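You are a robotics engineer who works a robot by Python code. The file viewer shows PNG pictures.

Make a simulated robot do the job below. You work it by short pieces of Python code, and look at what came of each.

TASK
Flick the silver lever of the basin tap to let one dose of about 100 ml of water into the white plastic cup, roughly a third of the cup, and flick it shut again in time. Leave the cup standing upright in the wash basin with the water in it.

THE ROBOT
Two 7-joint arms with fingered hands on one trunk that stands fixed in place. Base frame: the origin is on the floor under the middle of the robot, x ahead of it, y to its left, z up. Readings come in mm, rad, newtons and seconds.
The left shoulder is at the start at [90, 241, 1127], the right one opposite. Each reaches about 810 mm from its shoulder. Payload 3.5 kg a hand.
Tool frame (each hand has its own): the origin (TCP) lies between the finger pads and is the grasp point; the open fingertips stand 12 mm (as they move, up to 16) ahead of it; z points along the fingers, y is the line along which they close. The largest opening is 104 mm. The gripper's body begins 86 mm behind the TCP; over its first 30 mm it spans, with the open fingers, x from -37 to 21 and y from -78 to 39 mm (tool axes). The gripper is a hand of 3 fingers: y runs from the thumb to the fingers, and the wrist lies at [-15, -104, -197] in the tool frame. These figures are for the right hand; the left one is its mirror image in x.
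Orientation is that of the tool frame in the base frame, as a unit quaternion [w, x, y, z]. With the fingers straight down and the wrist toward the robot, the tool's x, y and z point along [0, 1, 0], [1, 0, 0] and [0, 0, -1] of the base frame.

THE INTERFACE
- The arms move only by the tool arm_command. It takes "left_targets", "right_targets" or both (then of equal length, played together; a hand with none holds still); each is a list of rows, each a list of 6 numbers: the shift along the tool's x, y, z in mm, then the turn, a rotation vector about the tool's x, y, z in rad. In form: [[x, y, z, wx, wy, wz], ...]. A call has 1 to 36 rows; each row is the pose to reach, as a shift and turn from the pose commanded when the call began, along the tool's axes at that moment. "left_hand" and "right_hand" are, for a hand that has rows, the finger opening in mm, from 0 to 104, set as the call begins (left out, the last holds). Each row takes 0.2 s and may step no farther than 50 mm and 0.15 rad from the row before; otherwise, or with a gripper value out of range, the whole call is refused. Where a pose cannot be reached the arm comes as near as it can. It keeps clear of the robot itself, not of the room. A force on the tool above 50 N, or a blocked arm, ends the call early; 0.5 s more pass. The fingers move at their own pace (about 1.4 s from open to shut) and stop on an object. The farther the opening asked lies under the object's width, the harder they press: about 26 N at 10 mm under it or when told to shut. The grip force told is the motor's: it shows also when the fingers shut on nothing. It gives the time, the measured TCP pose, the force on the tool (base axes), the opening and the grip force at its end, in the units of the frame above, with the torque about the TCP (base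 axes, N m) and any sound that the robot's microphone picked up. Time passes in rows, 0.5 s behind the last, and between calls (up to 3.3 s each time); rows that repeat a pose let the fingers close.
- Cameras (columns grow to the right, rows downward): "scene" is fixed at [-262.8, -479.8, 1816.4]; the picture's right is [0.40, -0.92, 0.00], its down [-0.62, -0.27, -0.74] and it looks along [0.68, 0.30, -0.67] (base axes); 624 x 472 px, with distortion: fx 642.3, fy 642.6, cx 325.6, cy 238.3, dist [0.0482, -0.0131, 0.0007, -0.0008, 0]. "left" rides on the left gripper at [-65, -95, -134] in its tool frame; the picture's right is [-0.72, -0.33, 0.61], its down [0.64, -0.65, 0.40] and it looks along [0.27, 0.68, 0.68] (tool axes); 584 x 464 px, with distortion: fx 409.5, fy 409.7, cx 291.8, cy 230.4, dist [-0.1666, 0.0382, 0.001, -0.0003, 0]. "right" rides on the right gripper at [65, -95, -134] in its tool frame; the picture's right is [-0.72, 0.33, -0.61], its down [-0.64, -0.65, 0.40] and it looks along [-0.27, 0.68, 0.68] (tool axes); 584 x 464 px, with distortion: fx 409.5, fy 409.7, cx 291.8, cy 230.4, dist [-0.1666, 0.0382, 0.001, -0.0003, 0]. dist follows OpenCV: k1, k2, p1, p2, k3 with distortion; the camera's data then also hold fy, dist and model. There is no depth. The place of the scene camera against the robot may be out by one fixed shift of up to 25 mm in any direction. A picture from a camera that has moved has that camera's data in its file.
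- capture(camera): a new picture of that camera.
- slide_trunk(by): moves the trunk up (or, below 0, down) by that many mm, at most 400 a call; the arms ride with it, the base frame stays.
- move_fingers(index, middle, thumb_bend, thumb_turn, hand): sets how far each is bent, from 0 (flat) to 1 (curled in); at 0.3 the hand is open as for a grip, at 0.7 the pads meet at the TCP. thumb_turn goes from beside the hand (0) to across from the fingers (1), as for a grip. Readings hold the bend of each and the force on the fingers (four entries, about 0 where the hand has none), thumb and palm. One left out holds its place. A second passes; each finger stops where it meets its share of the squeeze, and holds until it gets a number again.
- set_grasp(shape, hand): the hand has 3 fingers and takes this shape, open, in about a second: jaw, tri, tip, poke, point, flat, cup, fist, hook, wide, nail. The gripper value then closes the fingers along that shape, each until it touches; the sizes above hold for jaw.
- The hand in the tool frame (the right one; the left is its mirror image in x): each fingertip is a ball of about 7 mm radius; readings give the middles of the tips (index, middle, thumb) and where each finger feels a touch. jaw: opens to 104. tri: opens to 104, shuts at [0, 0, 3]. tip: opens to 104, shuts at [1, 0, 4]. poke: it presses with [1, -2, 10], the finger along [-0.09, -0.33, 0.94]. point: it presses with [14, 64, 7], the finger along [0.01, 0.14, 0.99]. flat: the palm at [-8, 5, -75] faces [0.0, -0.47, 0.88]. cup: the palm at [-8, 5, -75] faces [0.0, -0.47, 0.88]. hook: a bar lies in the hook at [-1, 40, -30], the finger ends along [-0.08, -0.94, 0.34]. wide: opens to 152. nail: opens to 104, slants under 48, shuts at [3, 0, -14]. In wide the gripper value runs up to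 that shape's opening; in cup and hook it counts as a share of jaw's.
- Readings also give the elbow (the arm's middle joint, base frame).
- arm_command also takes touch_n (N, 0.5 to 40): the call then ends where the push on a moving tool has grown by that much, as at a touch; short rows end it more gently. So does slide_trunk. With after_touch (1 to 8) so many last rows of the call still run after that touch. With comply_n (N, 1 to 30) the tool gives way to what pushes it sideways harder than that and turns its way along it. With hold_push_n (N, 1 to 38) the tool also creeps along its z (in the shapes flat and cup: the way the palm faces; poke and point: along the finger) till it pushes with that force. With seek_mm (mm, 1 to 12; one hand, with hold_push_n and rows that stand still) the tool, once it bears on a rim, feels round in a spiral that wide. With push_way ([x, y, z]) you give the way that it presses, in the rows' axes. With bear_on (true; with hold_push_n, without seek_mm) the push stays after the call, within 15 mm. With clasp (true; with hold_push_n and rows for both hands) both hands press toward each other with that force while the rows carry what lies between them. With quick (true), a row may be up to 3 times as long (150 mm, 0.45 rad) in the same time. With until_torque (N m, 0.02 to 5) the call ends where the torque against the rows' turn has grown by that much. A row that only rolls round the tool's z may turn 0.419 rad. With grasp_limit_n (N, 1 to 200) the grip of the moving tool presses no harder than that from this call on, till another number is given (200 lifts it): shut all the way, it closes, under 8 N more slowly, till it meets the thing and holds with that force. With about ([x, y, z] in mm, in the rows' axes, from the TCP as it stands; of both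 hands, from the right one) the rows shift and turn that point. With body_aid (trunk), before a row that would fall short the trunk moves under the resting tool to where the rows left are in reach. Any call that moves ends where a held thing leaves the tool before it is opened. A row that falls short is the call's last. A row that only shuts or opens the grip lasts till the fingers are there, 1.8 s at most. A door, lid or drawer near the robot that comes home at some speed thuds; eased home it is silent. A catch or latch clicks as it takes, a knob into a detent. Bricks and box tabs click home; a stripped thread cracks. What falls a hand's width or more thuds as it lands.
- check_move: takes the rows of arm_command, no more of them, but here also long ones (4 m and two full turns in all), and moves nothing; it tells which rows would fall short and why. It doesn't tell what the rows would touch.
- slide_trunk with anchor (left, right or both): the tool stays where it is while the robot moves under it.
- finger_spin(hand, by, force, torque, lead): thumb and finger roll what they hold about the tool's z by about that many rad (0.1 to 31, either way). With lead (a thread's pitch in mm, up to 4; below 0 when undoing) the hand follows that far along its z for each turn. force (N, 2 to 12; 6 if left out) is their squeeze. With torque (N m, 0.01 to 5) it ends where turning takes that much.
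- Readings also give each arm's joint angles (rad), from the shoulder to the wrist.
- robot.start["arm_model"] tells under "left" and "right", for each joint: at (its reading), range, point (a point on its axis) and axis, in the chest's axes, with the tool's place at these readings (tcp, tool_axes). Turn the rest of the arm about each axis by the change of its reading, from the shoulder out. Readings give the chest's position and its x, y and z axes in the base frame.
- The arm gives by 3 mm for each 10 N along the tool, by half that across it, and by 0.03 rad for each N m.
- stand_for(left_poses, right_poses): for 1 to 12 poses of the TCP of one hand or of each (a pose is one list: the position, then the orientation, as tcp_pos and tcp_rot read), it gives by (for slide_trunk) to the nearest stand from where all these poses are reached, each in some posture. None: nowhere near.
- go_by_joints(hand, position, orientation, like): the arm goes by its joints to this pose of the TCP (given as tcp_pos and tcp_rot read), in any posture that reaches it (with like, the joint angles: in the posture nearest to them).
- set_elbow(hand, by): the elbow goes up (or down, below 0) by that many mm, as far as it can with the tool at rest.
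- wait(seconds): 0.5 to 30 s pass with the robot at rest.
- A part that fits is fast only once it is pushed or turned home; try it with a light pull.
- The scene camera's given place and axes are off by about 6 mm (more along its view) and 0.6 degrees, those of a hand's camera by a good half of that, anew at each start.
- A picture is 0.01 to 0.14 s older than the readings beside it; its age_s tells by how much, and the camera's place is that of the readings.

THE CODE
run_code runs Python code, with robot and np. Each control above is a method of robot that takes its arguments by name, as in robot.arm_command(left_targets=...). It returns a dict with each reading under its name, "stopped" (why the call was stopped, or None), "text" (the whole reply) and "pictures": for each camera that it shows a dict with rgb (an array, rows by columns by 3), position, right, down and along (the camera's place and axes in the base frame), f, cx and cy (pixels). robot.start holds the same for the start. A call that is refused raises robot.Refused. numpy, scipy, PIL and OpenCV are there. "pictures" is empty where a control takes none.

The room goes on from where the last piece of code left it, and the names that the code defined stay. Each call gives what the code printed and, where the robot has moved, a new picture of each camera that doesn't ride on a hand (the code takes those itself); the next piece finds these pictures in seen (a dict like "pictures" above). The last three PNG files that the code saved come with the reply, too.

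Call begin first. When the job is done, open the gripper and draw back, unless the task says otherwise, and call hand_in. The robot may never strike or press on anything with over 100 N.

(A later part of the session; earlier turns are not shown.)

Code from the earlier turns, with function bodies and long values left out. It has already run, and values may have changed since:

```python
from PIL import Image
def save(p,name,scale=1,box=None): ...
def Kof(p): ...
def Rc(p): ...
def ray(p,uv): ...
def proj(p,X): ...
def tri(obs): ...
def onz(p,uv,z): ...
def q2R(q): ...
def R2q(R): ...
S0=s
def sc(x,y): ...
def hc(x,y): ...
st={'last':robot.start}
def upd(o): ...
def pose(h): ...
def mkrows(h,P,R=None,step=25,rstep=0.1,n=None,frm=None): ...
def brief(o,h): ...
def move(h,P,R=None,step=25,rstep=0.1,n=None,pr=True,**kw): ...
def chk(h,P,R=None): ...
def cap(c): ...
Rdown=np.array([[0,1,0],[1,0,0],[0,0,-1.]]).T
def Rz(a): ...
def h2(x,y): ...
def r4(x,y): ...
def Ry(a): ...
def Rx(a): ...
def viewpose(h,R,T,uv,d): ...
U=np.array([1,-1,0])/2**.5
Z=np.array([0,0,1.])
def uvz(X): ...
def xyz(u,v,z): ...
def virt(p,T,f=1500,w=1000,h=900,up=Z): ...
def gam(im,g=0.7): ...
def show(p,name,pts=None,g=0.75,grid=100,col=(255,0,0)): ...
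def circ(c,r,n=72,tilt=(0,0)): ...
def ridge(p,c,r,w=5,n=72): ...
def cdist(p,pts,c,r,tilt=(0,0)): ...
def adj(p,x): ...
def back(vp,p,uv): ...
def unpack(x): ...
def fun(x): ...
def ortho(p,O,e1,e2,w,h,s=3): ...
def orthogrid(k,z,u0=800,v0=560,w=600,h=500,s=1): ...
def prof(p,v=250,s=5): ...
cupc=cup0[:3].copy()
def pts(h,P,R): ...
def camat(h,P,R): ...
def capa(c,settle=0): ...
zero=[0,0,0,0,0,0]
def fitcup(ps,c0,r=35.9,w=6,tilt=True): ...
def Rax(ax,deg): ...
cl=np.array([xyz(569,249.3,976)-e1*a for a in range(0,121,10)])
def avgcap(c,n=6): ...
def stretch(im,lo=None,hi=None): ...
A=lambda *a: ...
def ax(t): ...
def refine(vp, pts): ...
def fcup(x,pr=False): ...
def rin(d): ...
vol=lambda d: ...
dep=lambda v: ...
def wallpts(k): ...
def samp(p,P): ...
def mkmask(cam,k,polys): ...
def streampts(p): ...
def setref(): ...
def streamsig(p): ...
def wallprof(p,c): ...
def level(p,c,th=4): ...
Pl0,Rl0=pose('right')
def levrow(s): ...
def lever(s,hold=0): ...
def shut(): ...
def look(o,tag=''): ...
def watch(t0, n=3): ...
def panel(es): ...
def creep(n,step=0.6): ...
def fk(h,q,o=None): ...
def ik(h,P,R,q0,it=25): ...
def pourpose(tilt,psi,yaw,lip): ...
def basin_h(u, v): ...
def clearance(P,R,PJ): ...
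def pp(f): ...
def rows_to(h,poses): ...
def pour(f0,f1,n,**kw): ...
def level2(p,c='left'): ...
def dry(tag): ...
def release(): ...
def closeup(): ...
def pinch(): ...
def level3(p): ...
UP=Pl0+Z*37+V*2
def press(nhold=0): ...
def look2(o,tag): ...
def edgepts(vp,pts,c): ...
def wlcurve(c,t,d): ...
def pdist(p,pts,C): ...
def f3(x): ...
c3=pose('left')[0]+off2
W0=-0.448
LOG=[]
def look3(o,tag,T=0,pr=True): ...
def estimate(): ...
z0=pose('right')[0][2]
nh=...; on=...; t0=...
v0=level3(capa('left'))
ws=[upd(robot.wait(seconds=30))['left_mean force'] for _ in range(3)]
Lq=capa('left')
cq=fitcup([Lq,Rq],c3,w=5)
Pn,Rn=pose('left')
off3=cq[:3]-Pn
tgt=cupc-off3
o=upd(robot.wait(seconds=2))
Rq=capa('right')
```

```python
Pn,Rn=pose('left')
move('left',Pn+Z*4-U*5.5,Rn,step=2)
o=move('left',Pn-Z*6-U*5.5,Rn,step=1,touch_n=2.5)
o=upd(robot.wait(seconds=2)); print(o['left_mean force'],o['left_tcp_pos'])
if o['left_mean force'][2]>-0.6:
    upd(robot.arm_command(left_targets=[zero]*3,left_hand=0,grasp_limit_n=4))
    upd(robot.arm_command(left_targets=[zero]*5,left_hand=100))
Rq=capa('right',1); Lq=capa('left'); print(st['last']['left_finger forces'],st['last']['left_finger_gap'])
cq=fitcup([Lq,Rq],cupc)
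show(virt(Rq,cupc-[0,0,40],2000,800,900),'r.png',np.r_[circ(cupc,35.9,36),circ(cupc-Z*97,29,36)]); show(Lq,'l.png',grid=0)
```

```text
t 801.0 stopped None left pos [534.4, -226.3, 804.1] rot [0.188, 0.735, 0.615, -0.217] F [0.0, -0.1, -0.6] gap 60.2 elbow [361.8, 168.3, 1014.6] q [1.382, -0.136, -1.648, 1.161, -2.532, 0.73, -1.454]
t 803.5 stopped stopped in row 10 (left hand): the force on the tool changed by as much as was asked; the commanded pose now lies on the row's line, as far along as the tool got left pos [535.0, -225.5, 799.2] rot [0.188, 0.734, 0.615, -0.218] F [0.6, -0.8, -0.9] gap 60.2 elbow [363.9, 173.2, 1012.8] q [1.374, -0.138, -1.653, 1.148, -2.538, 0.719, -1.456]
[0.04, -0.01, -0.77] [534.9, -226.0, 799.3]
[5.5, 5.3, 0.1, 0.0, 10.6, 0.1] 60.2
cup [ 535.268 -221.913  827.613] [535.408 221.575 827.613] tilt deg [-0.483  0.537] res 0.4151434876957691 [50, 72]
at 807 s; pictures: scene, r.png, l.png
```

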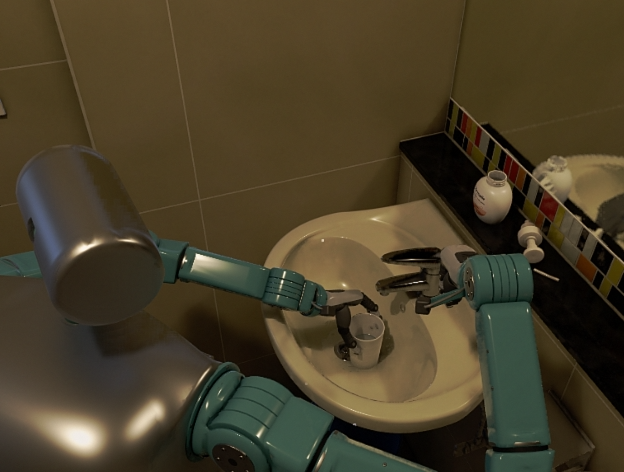

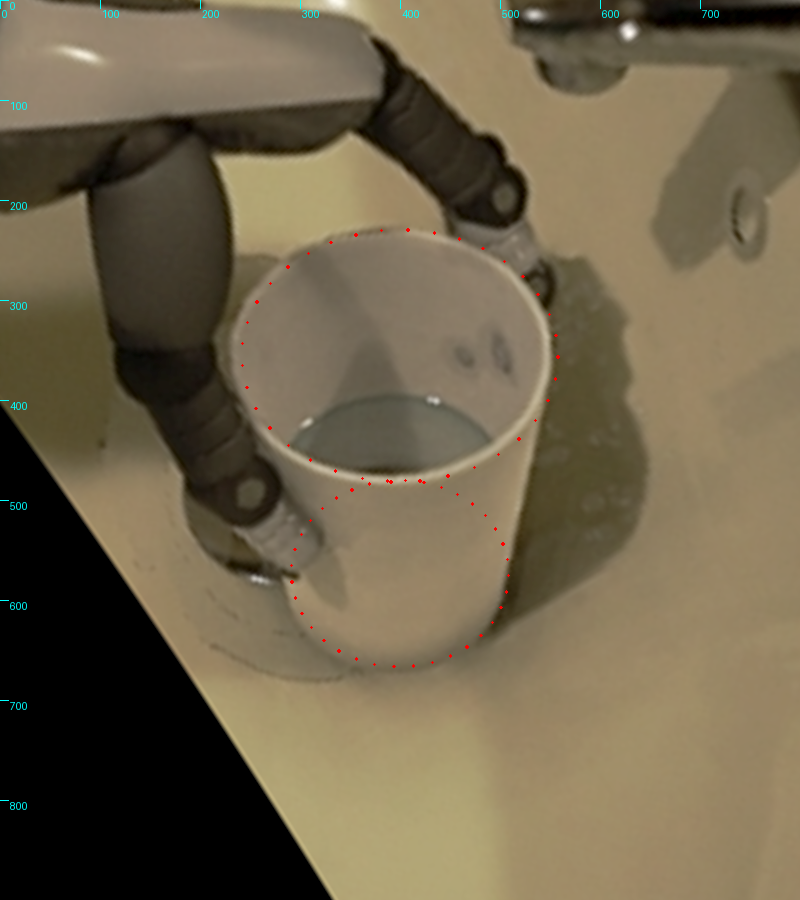

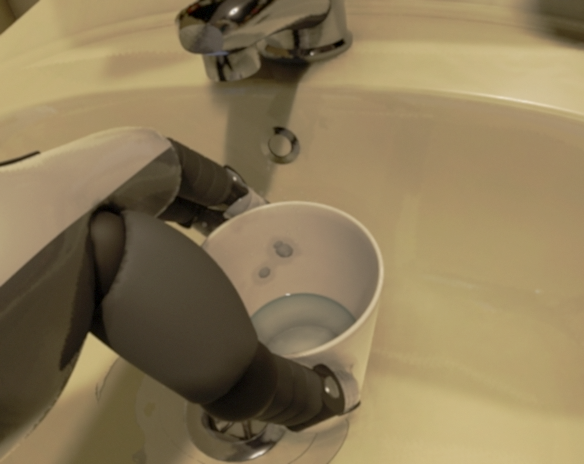

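```python
upd(robot.arm_command(left_targets=[zero]*3,left_hand=0,grasp_limit_n=4))
o=upd(robot.arm_command(left_targets=[zero]*5,left_hand=104)); print(o['left_finger_gap'],o['left_finger forces'])
Pn,Rn=pose('left')
move('left',Pn-Rn[:,2]*55+Z*5-U*4,Rn,step=5,touch_n=4)
move('left',Pn-Rn[:,2]*120+Z*20-U*15,Rn,step=12,touch_n=6)
Lq=capa('left',1); Rq=capa('right')
cq=fitcup([Lq,Rq],cupc)
show(virt(Rq,cupc-[0,0,40],2000,800,900),'r.png',np.r_[circ(cupc,35.9,36),circ(cupc-Z*97,29,36)]); show(virt(Lq,cupc-[0,0,20],1500,800,800),'l.png',np.r_[circ(cq[:3],35.9,36),circ(cq[:3]-Z*dep(100),rin(dep(100)),36)])
```

```text
96.9 [0.0, 0.1, 0.0, 0.0, 0.1, 0.0]
t 816.6 stopped None left pos [535.3, -194.4, 848.1] rot [0.188, 0.735, 0.614, -0.217] F [-0.1, -1.0, 0.2] gap 96.9 elbow [375.7, 214.5, 1035.3] q [1.468, 0.002, -1.609, 1.379, -2.47, 0.822, -1.45]
t 820.6 stopped None left pos [534.6, -149.5, 920.0] rot [0.188, 0.735, 0.614, -0.217] F [-0.2, -0.7, 0.4] gap 96.9 elbow [389.1, 261.4, 1074.8] q [1.599, 0.161, -1.541, 1.604, -2.328, 0.93, -1.478]
cup [ 533.491 -221.333  827.157] [533.741 220.729 827.157] tilt deg [-0.829 -0.395] res 0.17246421812424284 [72, 72]
at 822 s; pictures: scene, r.png, l.png
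```

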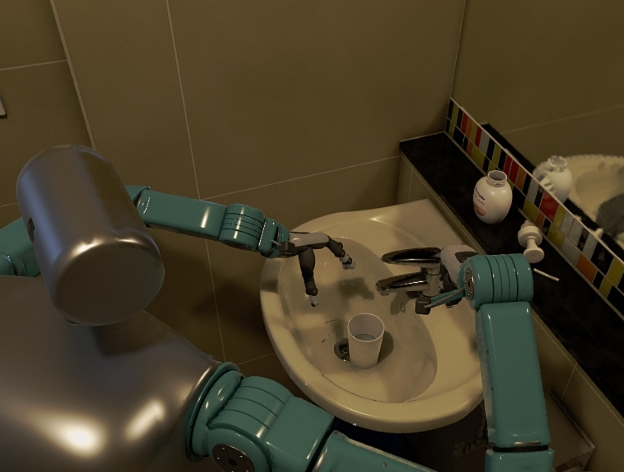

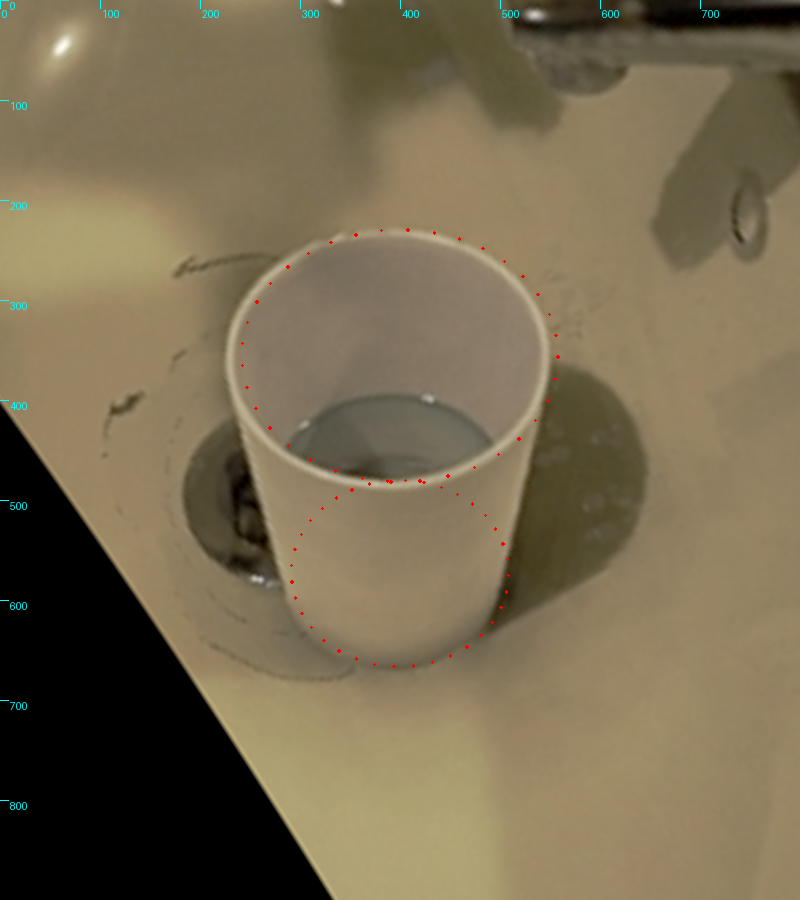

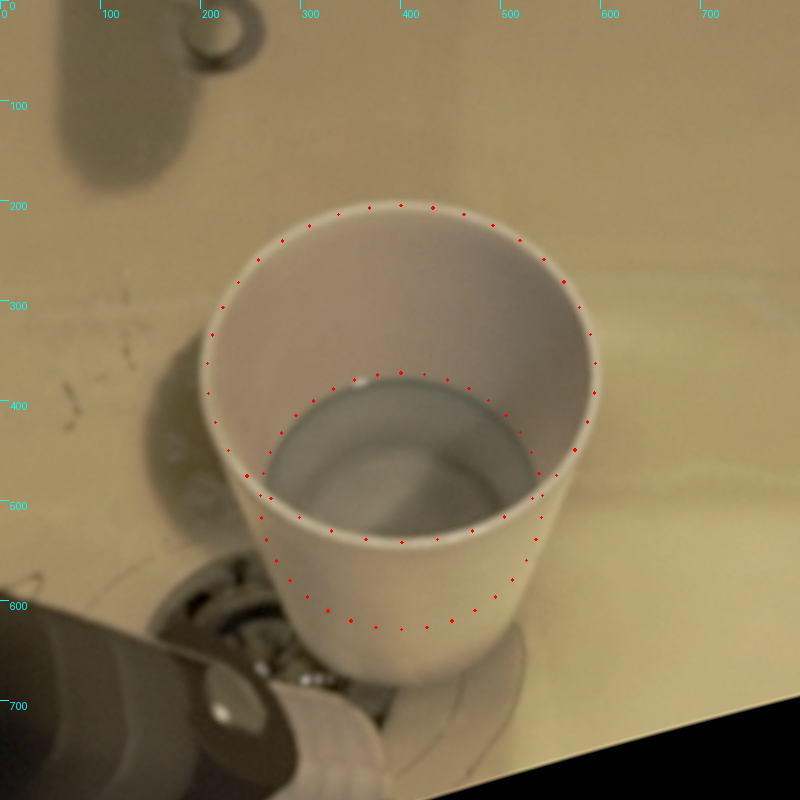

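```python
move('left',[500,-90,1080],Rz(-20)@Rx(-20)@Rdown,step=20,rstep=0.08)
move('left',[472,-30,1200],Rz(-20)@Rdown,step=20,rstep=0.08)
move('right',[405,-395,1135],Rz(12)@Rdown,step=20,rstep=0.08,right_hand=104)
upd(robot.wait(seconds=10))
Rq=capa('right'); Sq=cap('scene')
show(virt(Rq,xyz(580,245,860),1500,900,900),'r.png',np.r_[cl,circ(cq[:3],35.9,36)],grid=0)
Image.fromarray(np.hstack([S0['rgb'][90:,240:],Sq['rgb'][90:,240:]])).resize((1536,764),Image.LANCZOS).save('a.png')
```

```text
t 826.2 stopped None left pos [501.5, -89.3, 1082.0] rot [0.1, 0.807, 0.565, -0.143] F [-0.4, 0.9, -0.5] gap 96.9 elbow [380.4, 291.2, 1193.4] q [1.974, 0.258, -1.372, 1.702, -1.808, 1.237, -1.855]
t 828.0 stopped None left pos [469.1, -31.3, 1197.2] rot [0.0, 0.819, 0.574, 0.0] F [-0.2, 0.8, -0.3] gap 96.9 elbow [345.2, 277.0, 1290.1] q [2.307, 0.209, -1.302, 1.576, -1.599, 1.62, -2.07]
t 829.3 stopped None right pos [404.8, -394.7, 1135.1] rot [0.0, 0.63, 0.777, 0.0] F [-0.1, 1.1, 1.1] gap 98.8 elbow [112.6, -542.1, 1163.8] q [0.155, 1.625, 0.775, 2.039, 1.761, -1.58, 0.342]
at 839 s; pictures: scene, r.png, a.png
```

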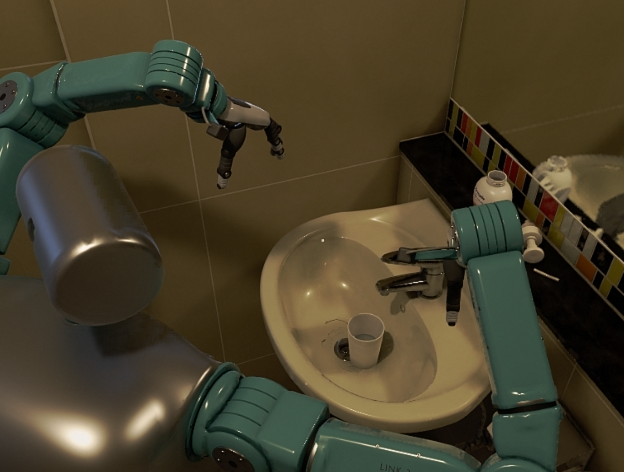

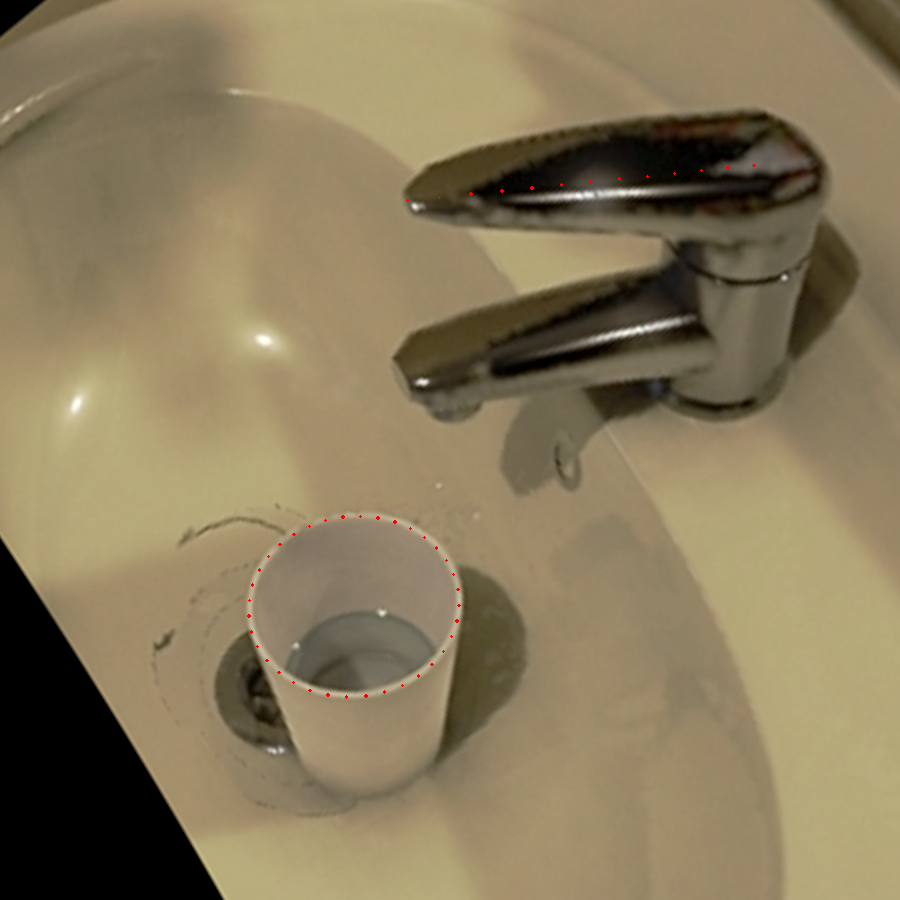

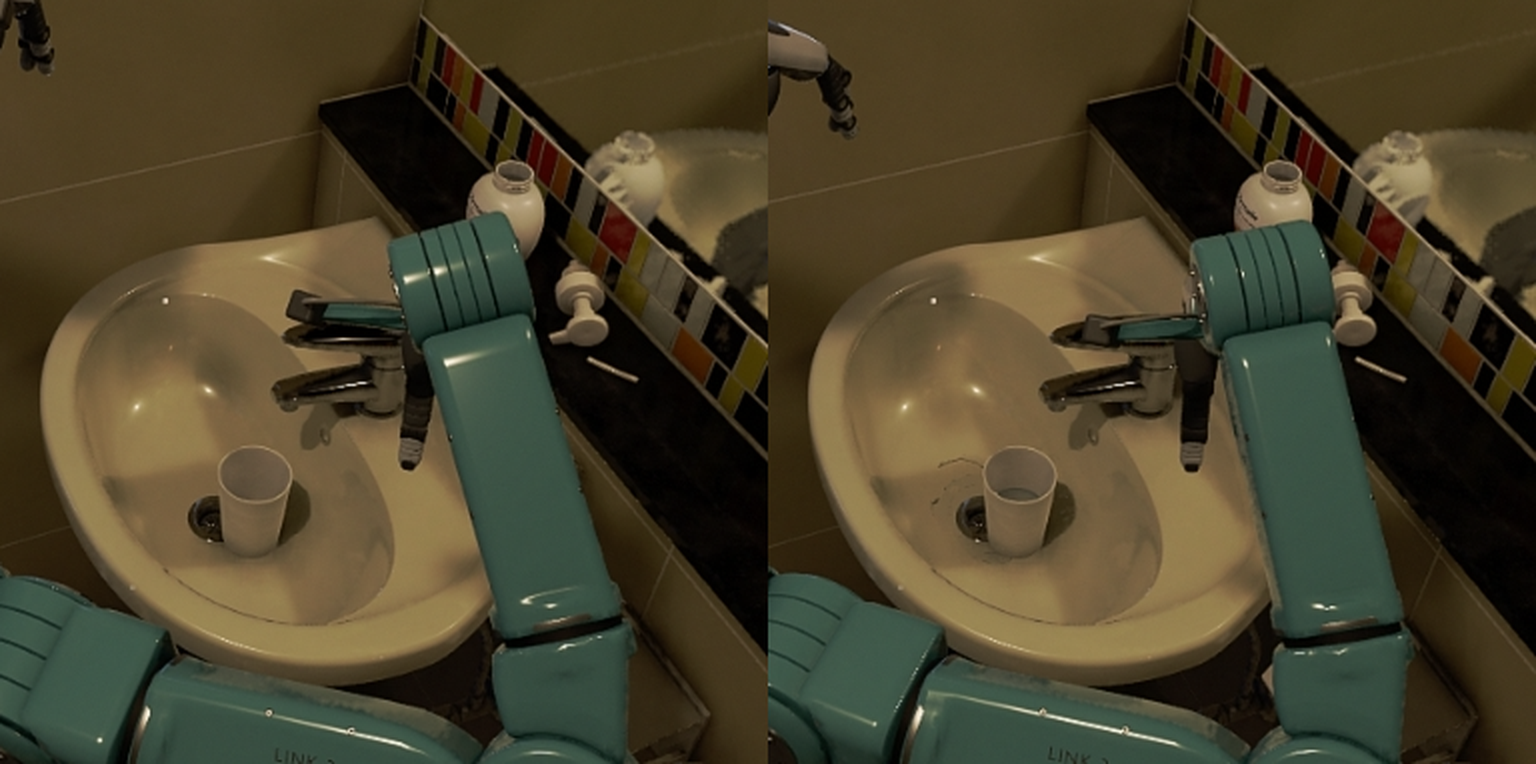

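Request:
hand_in()

```text
Handed in.
```

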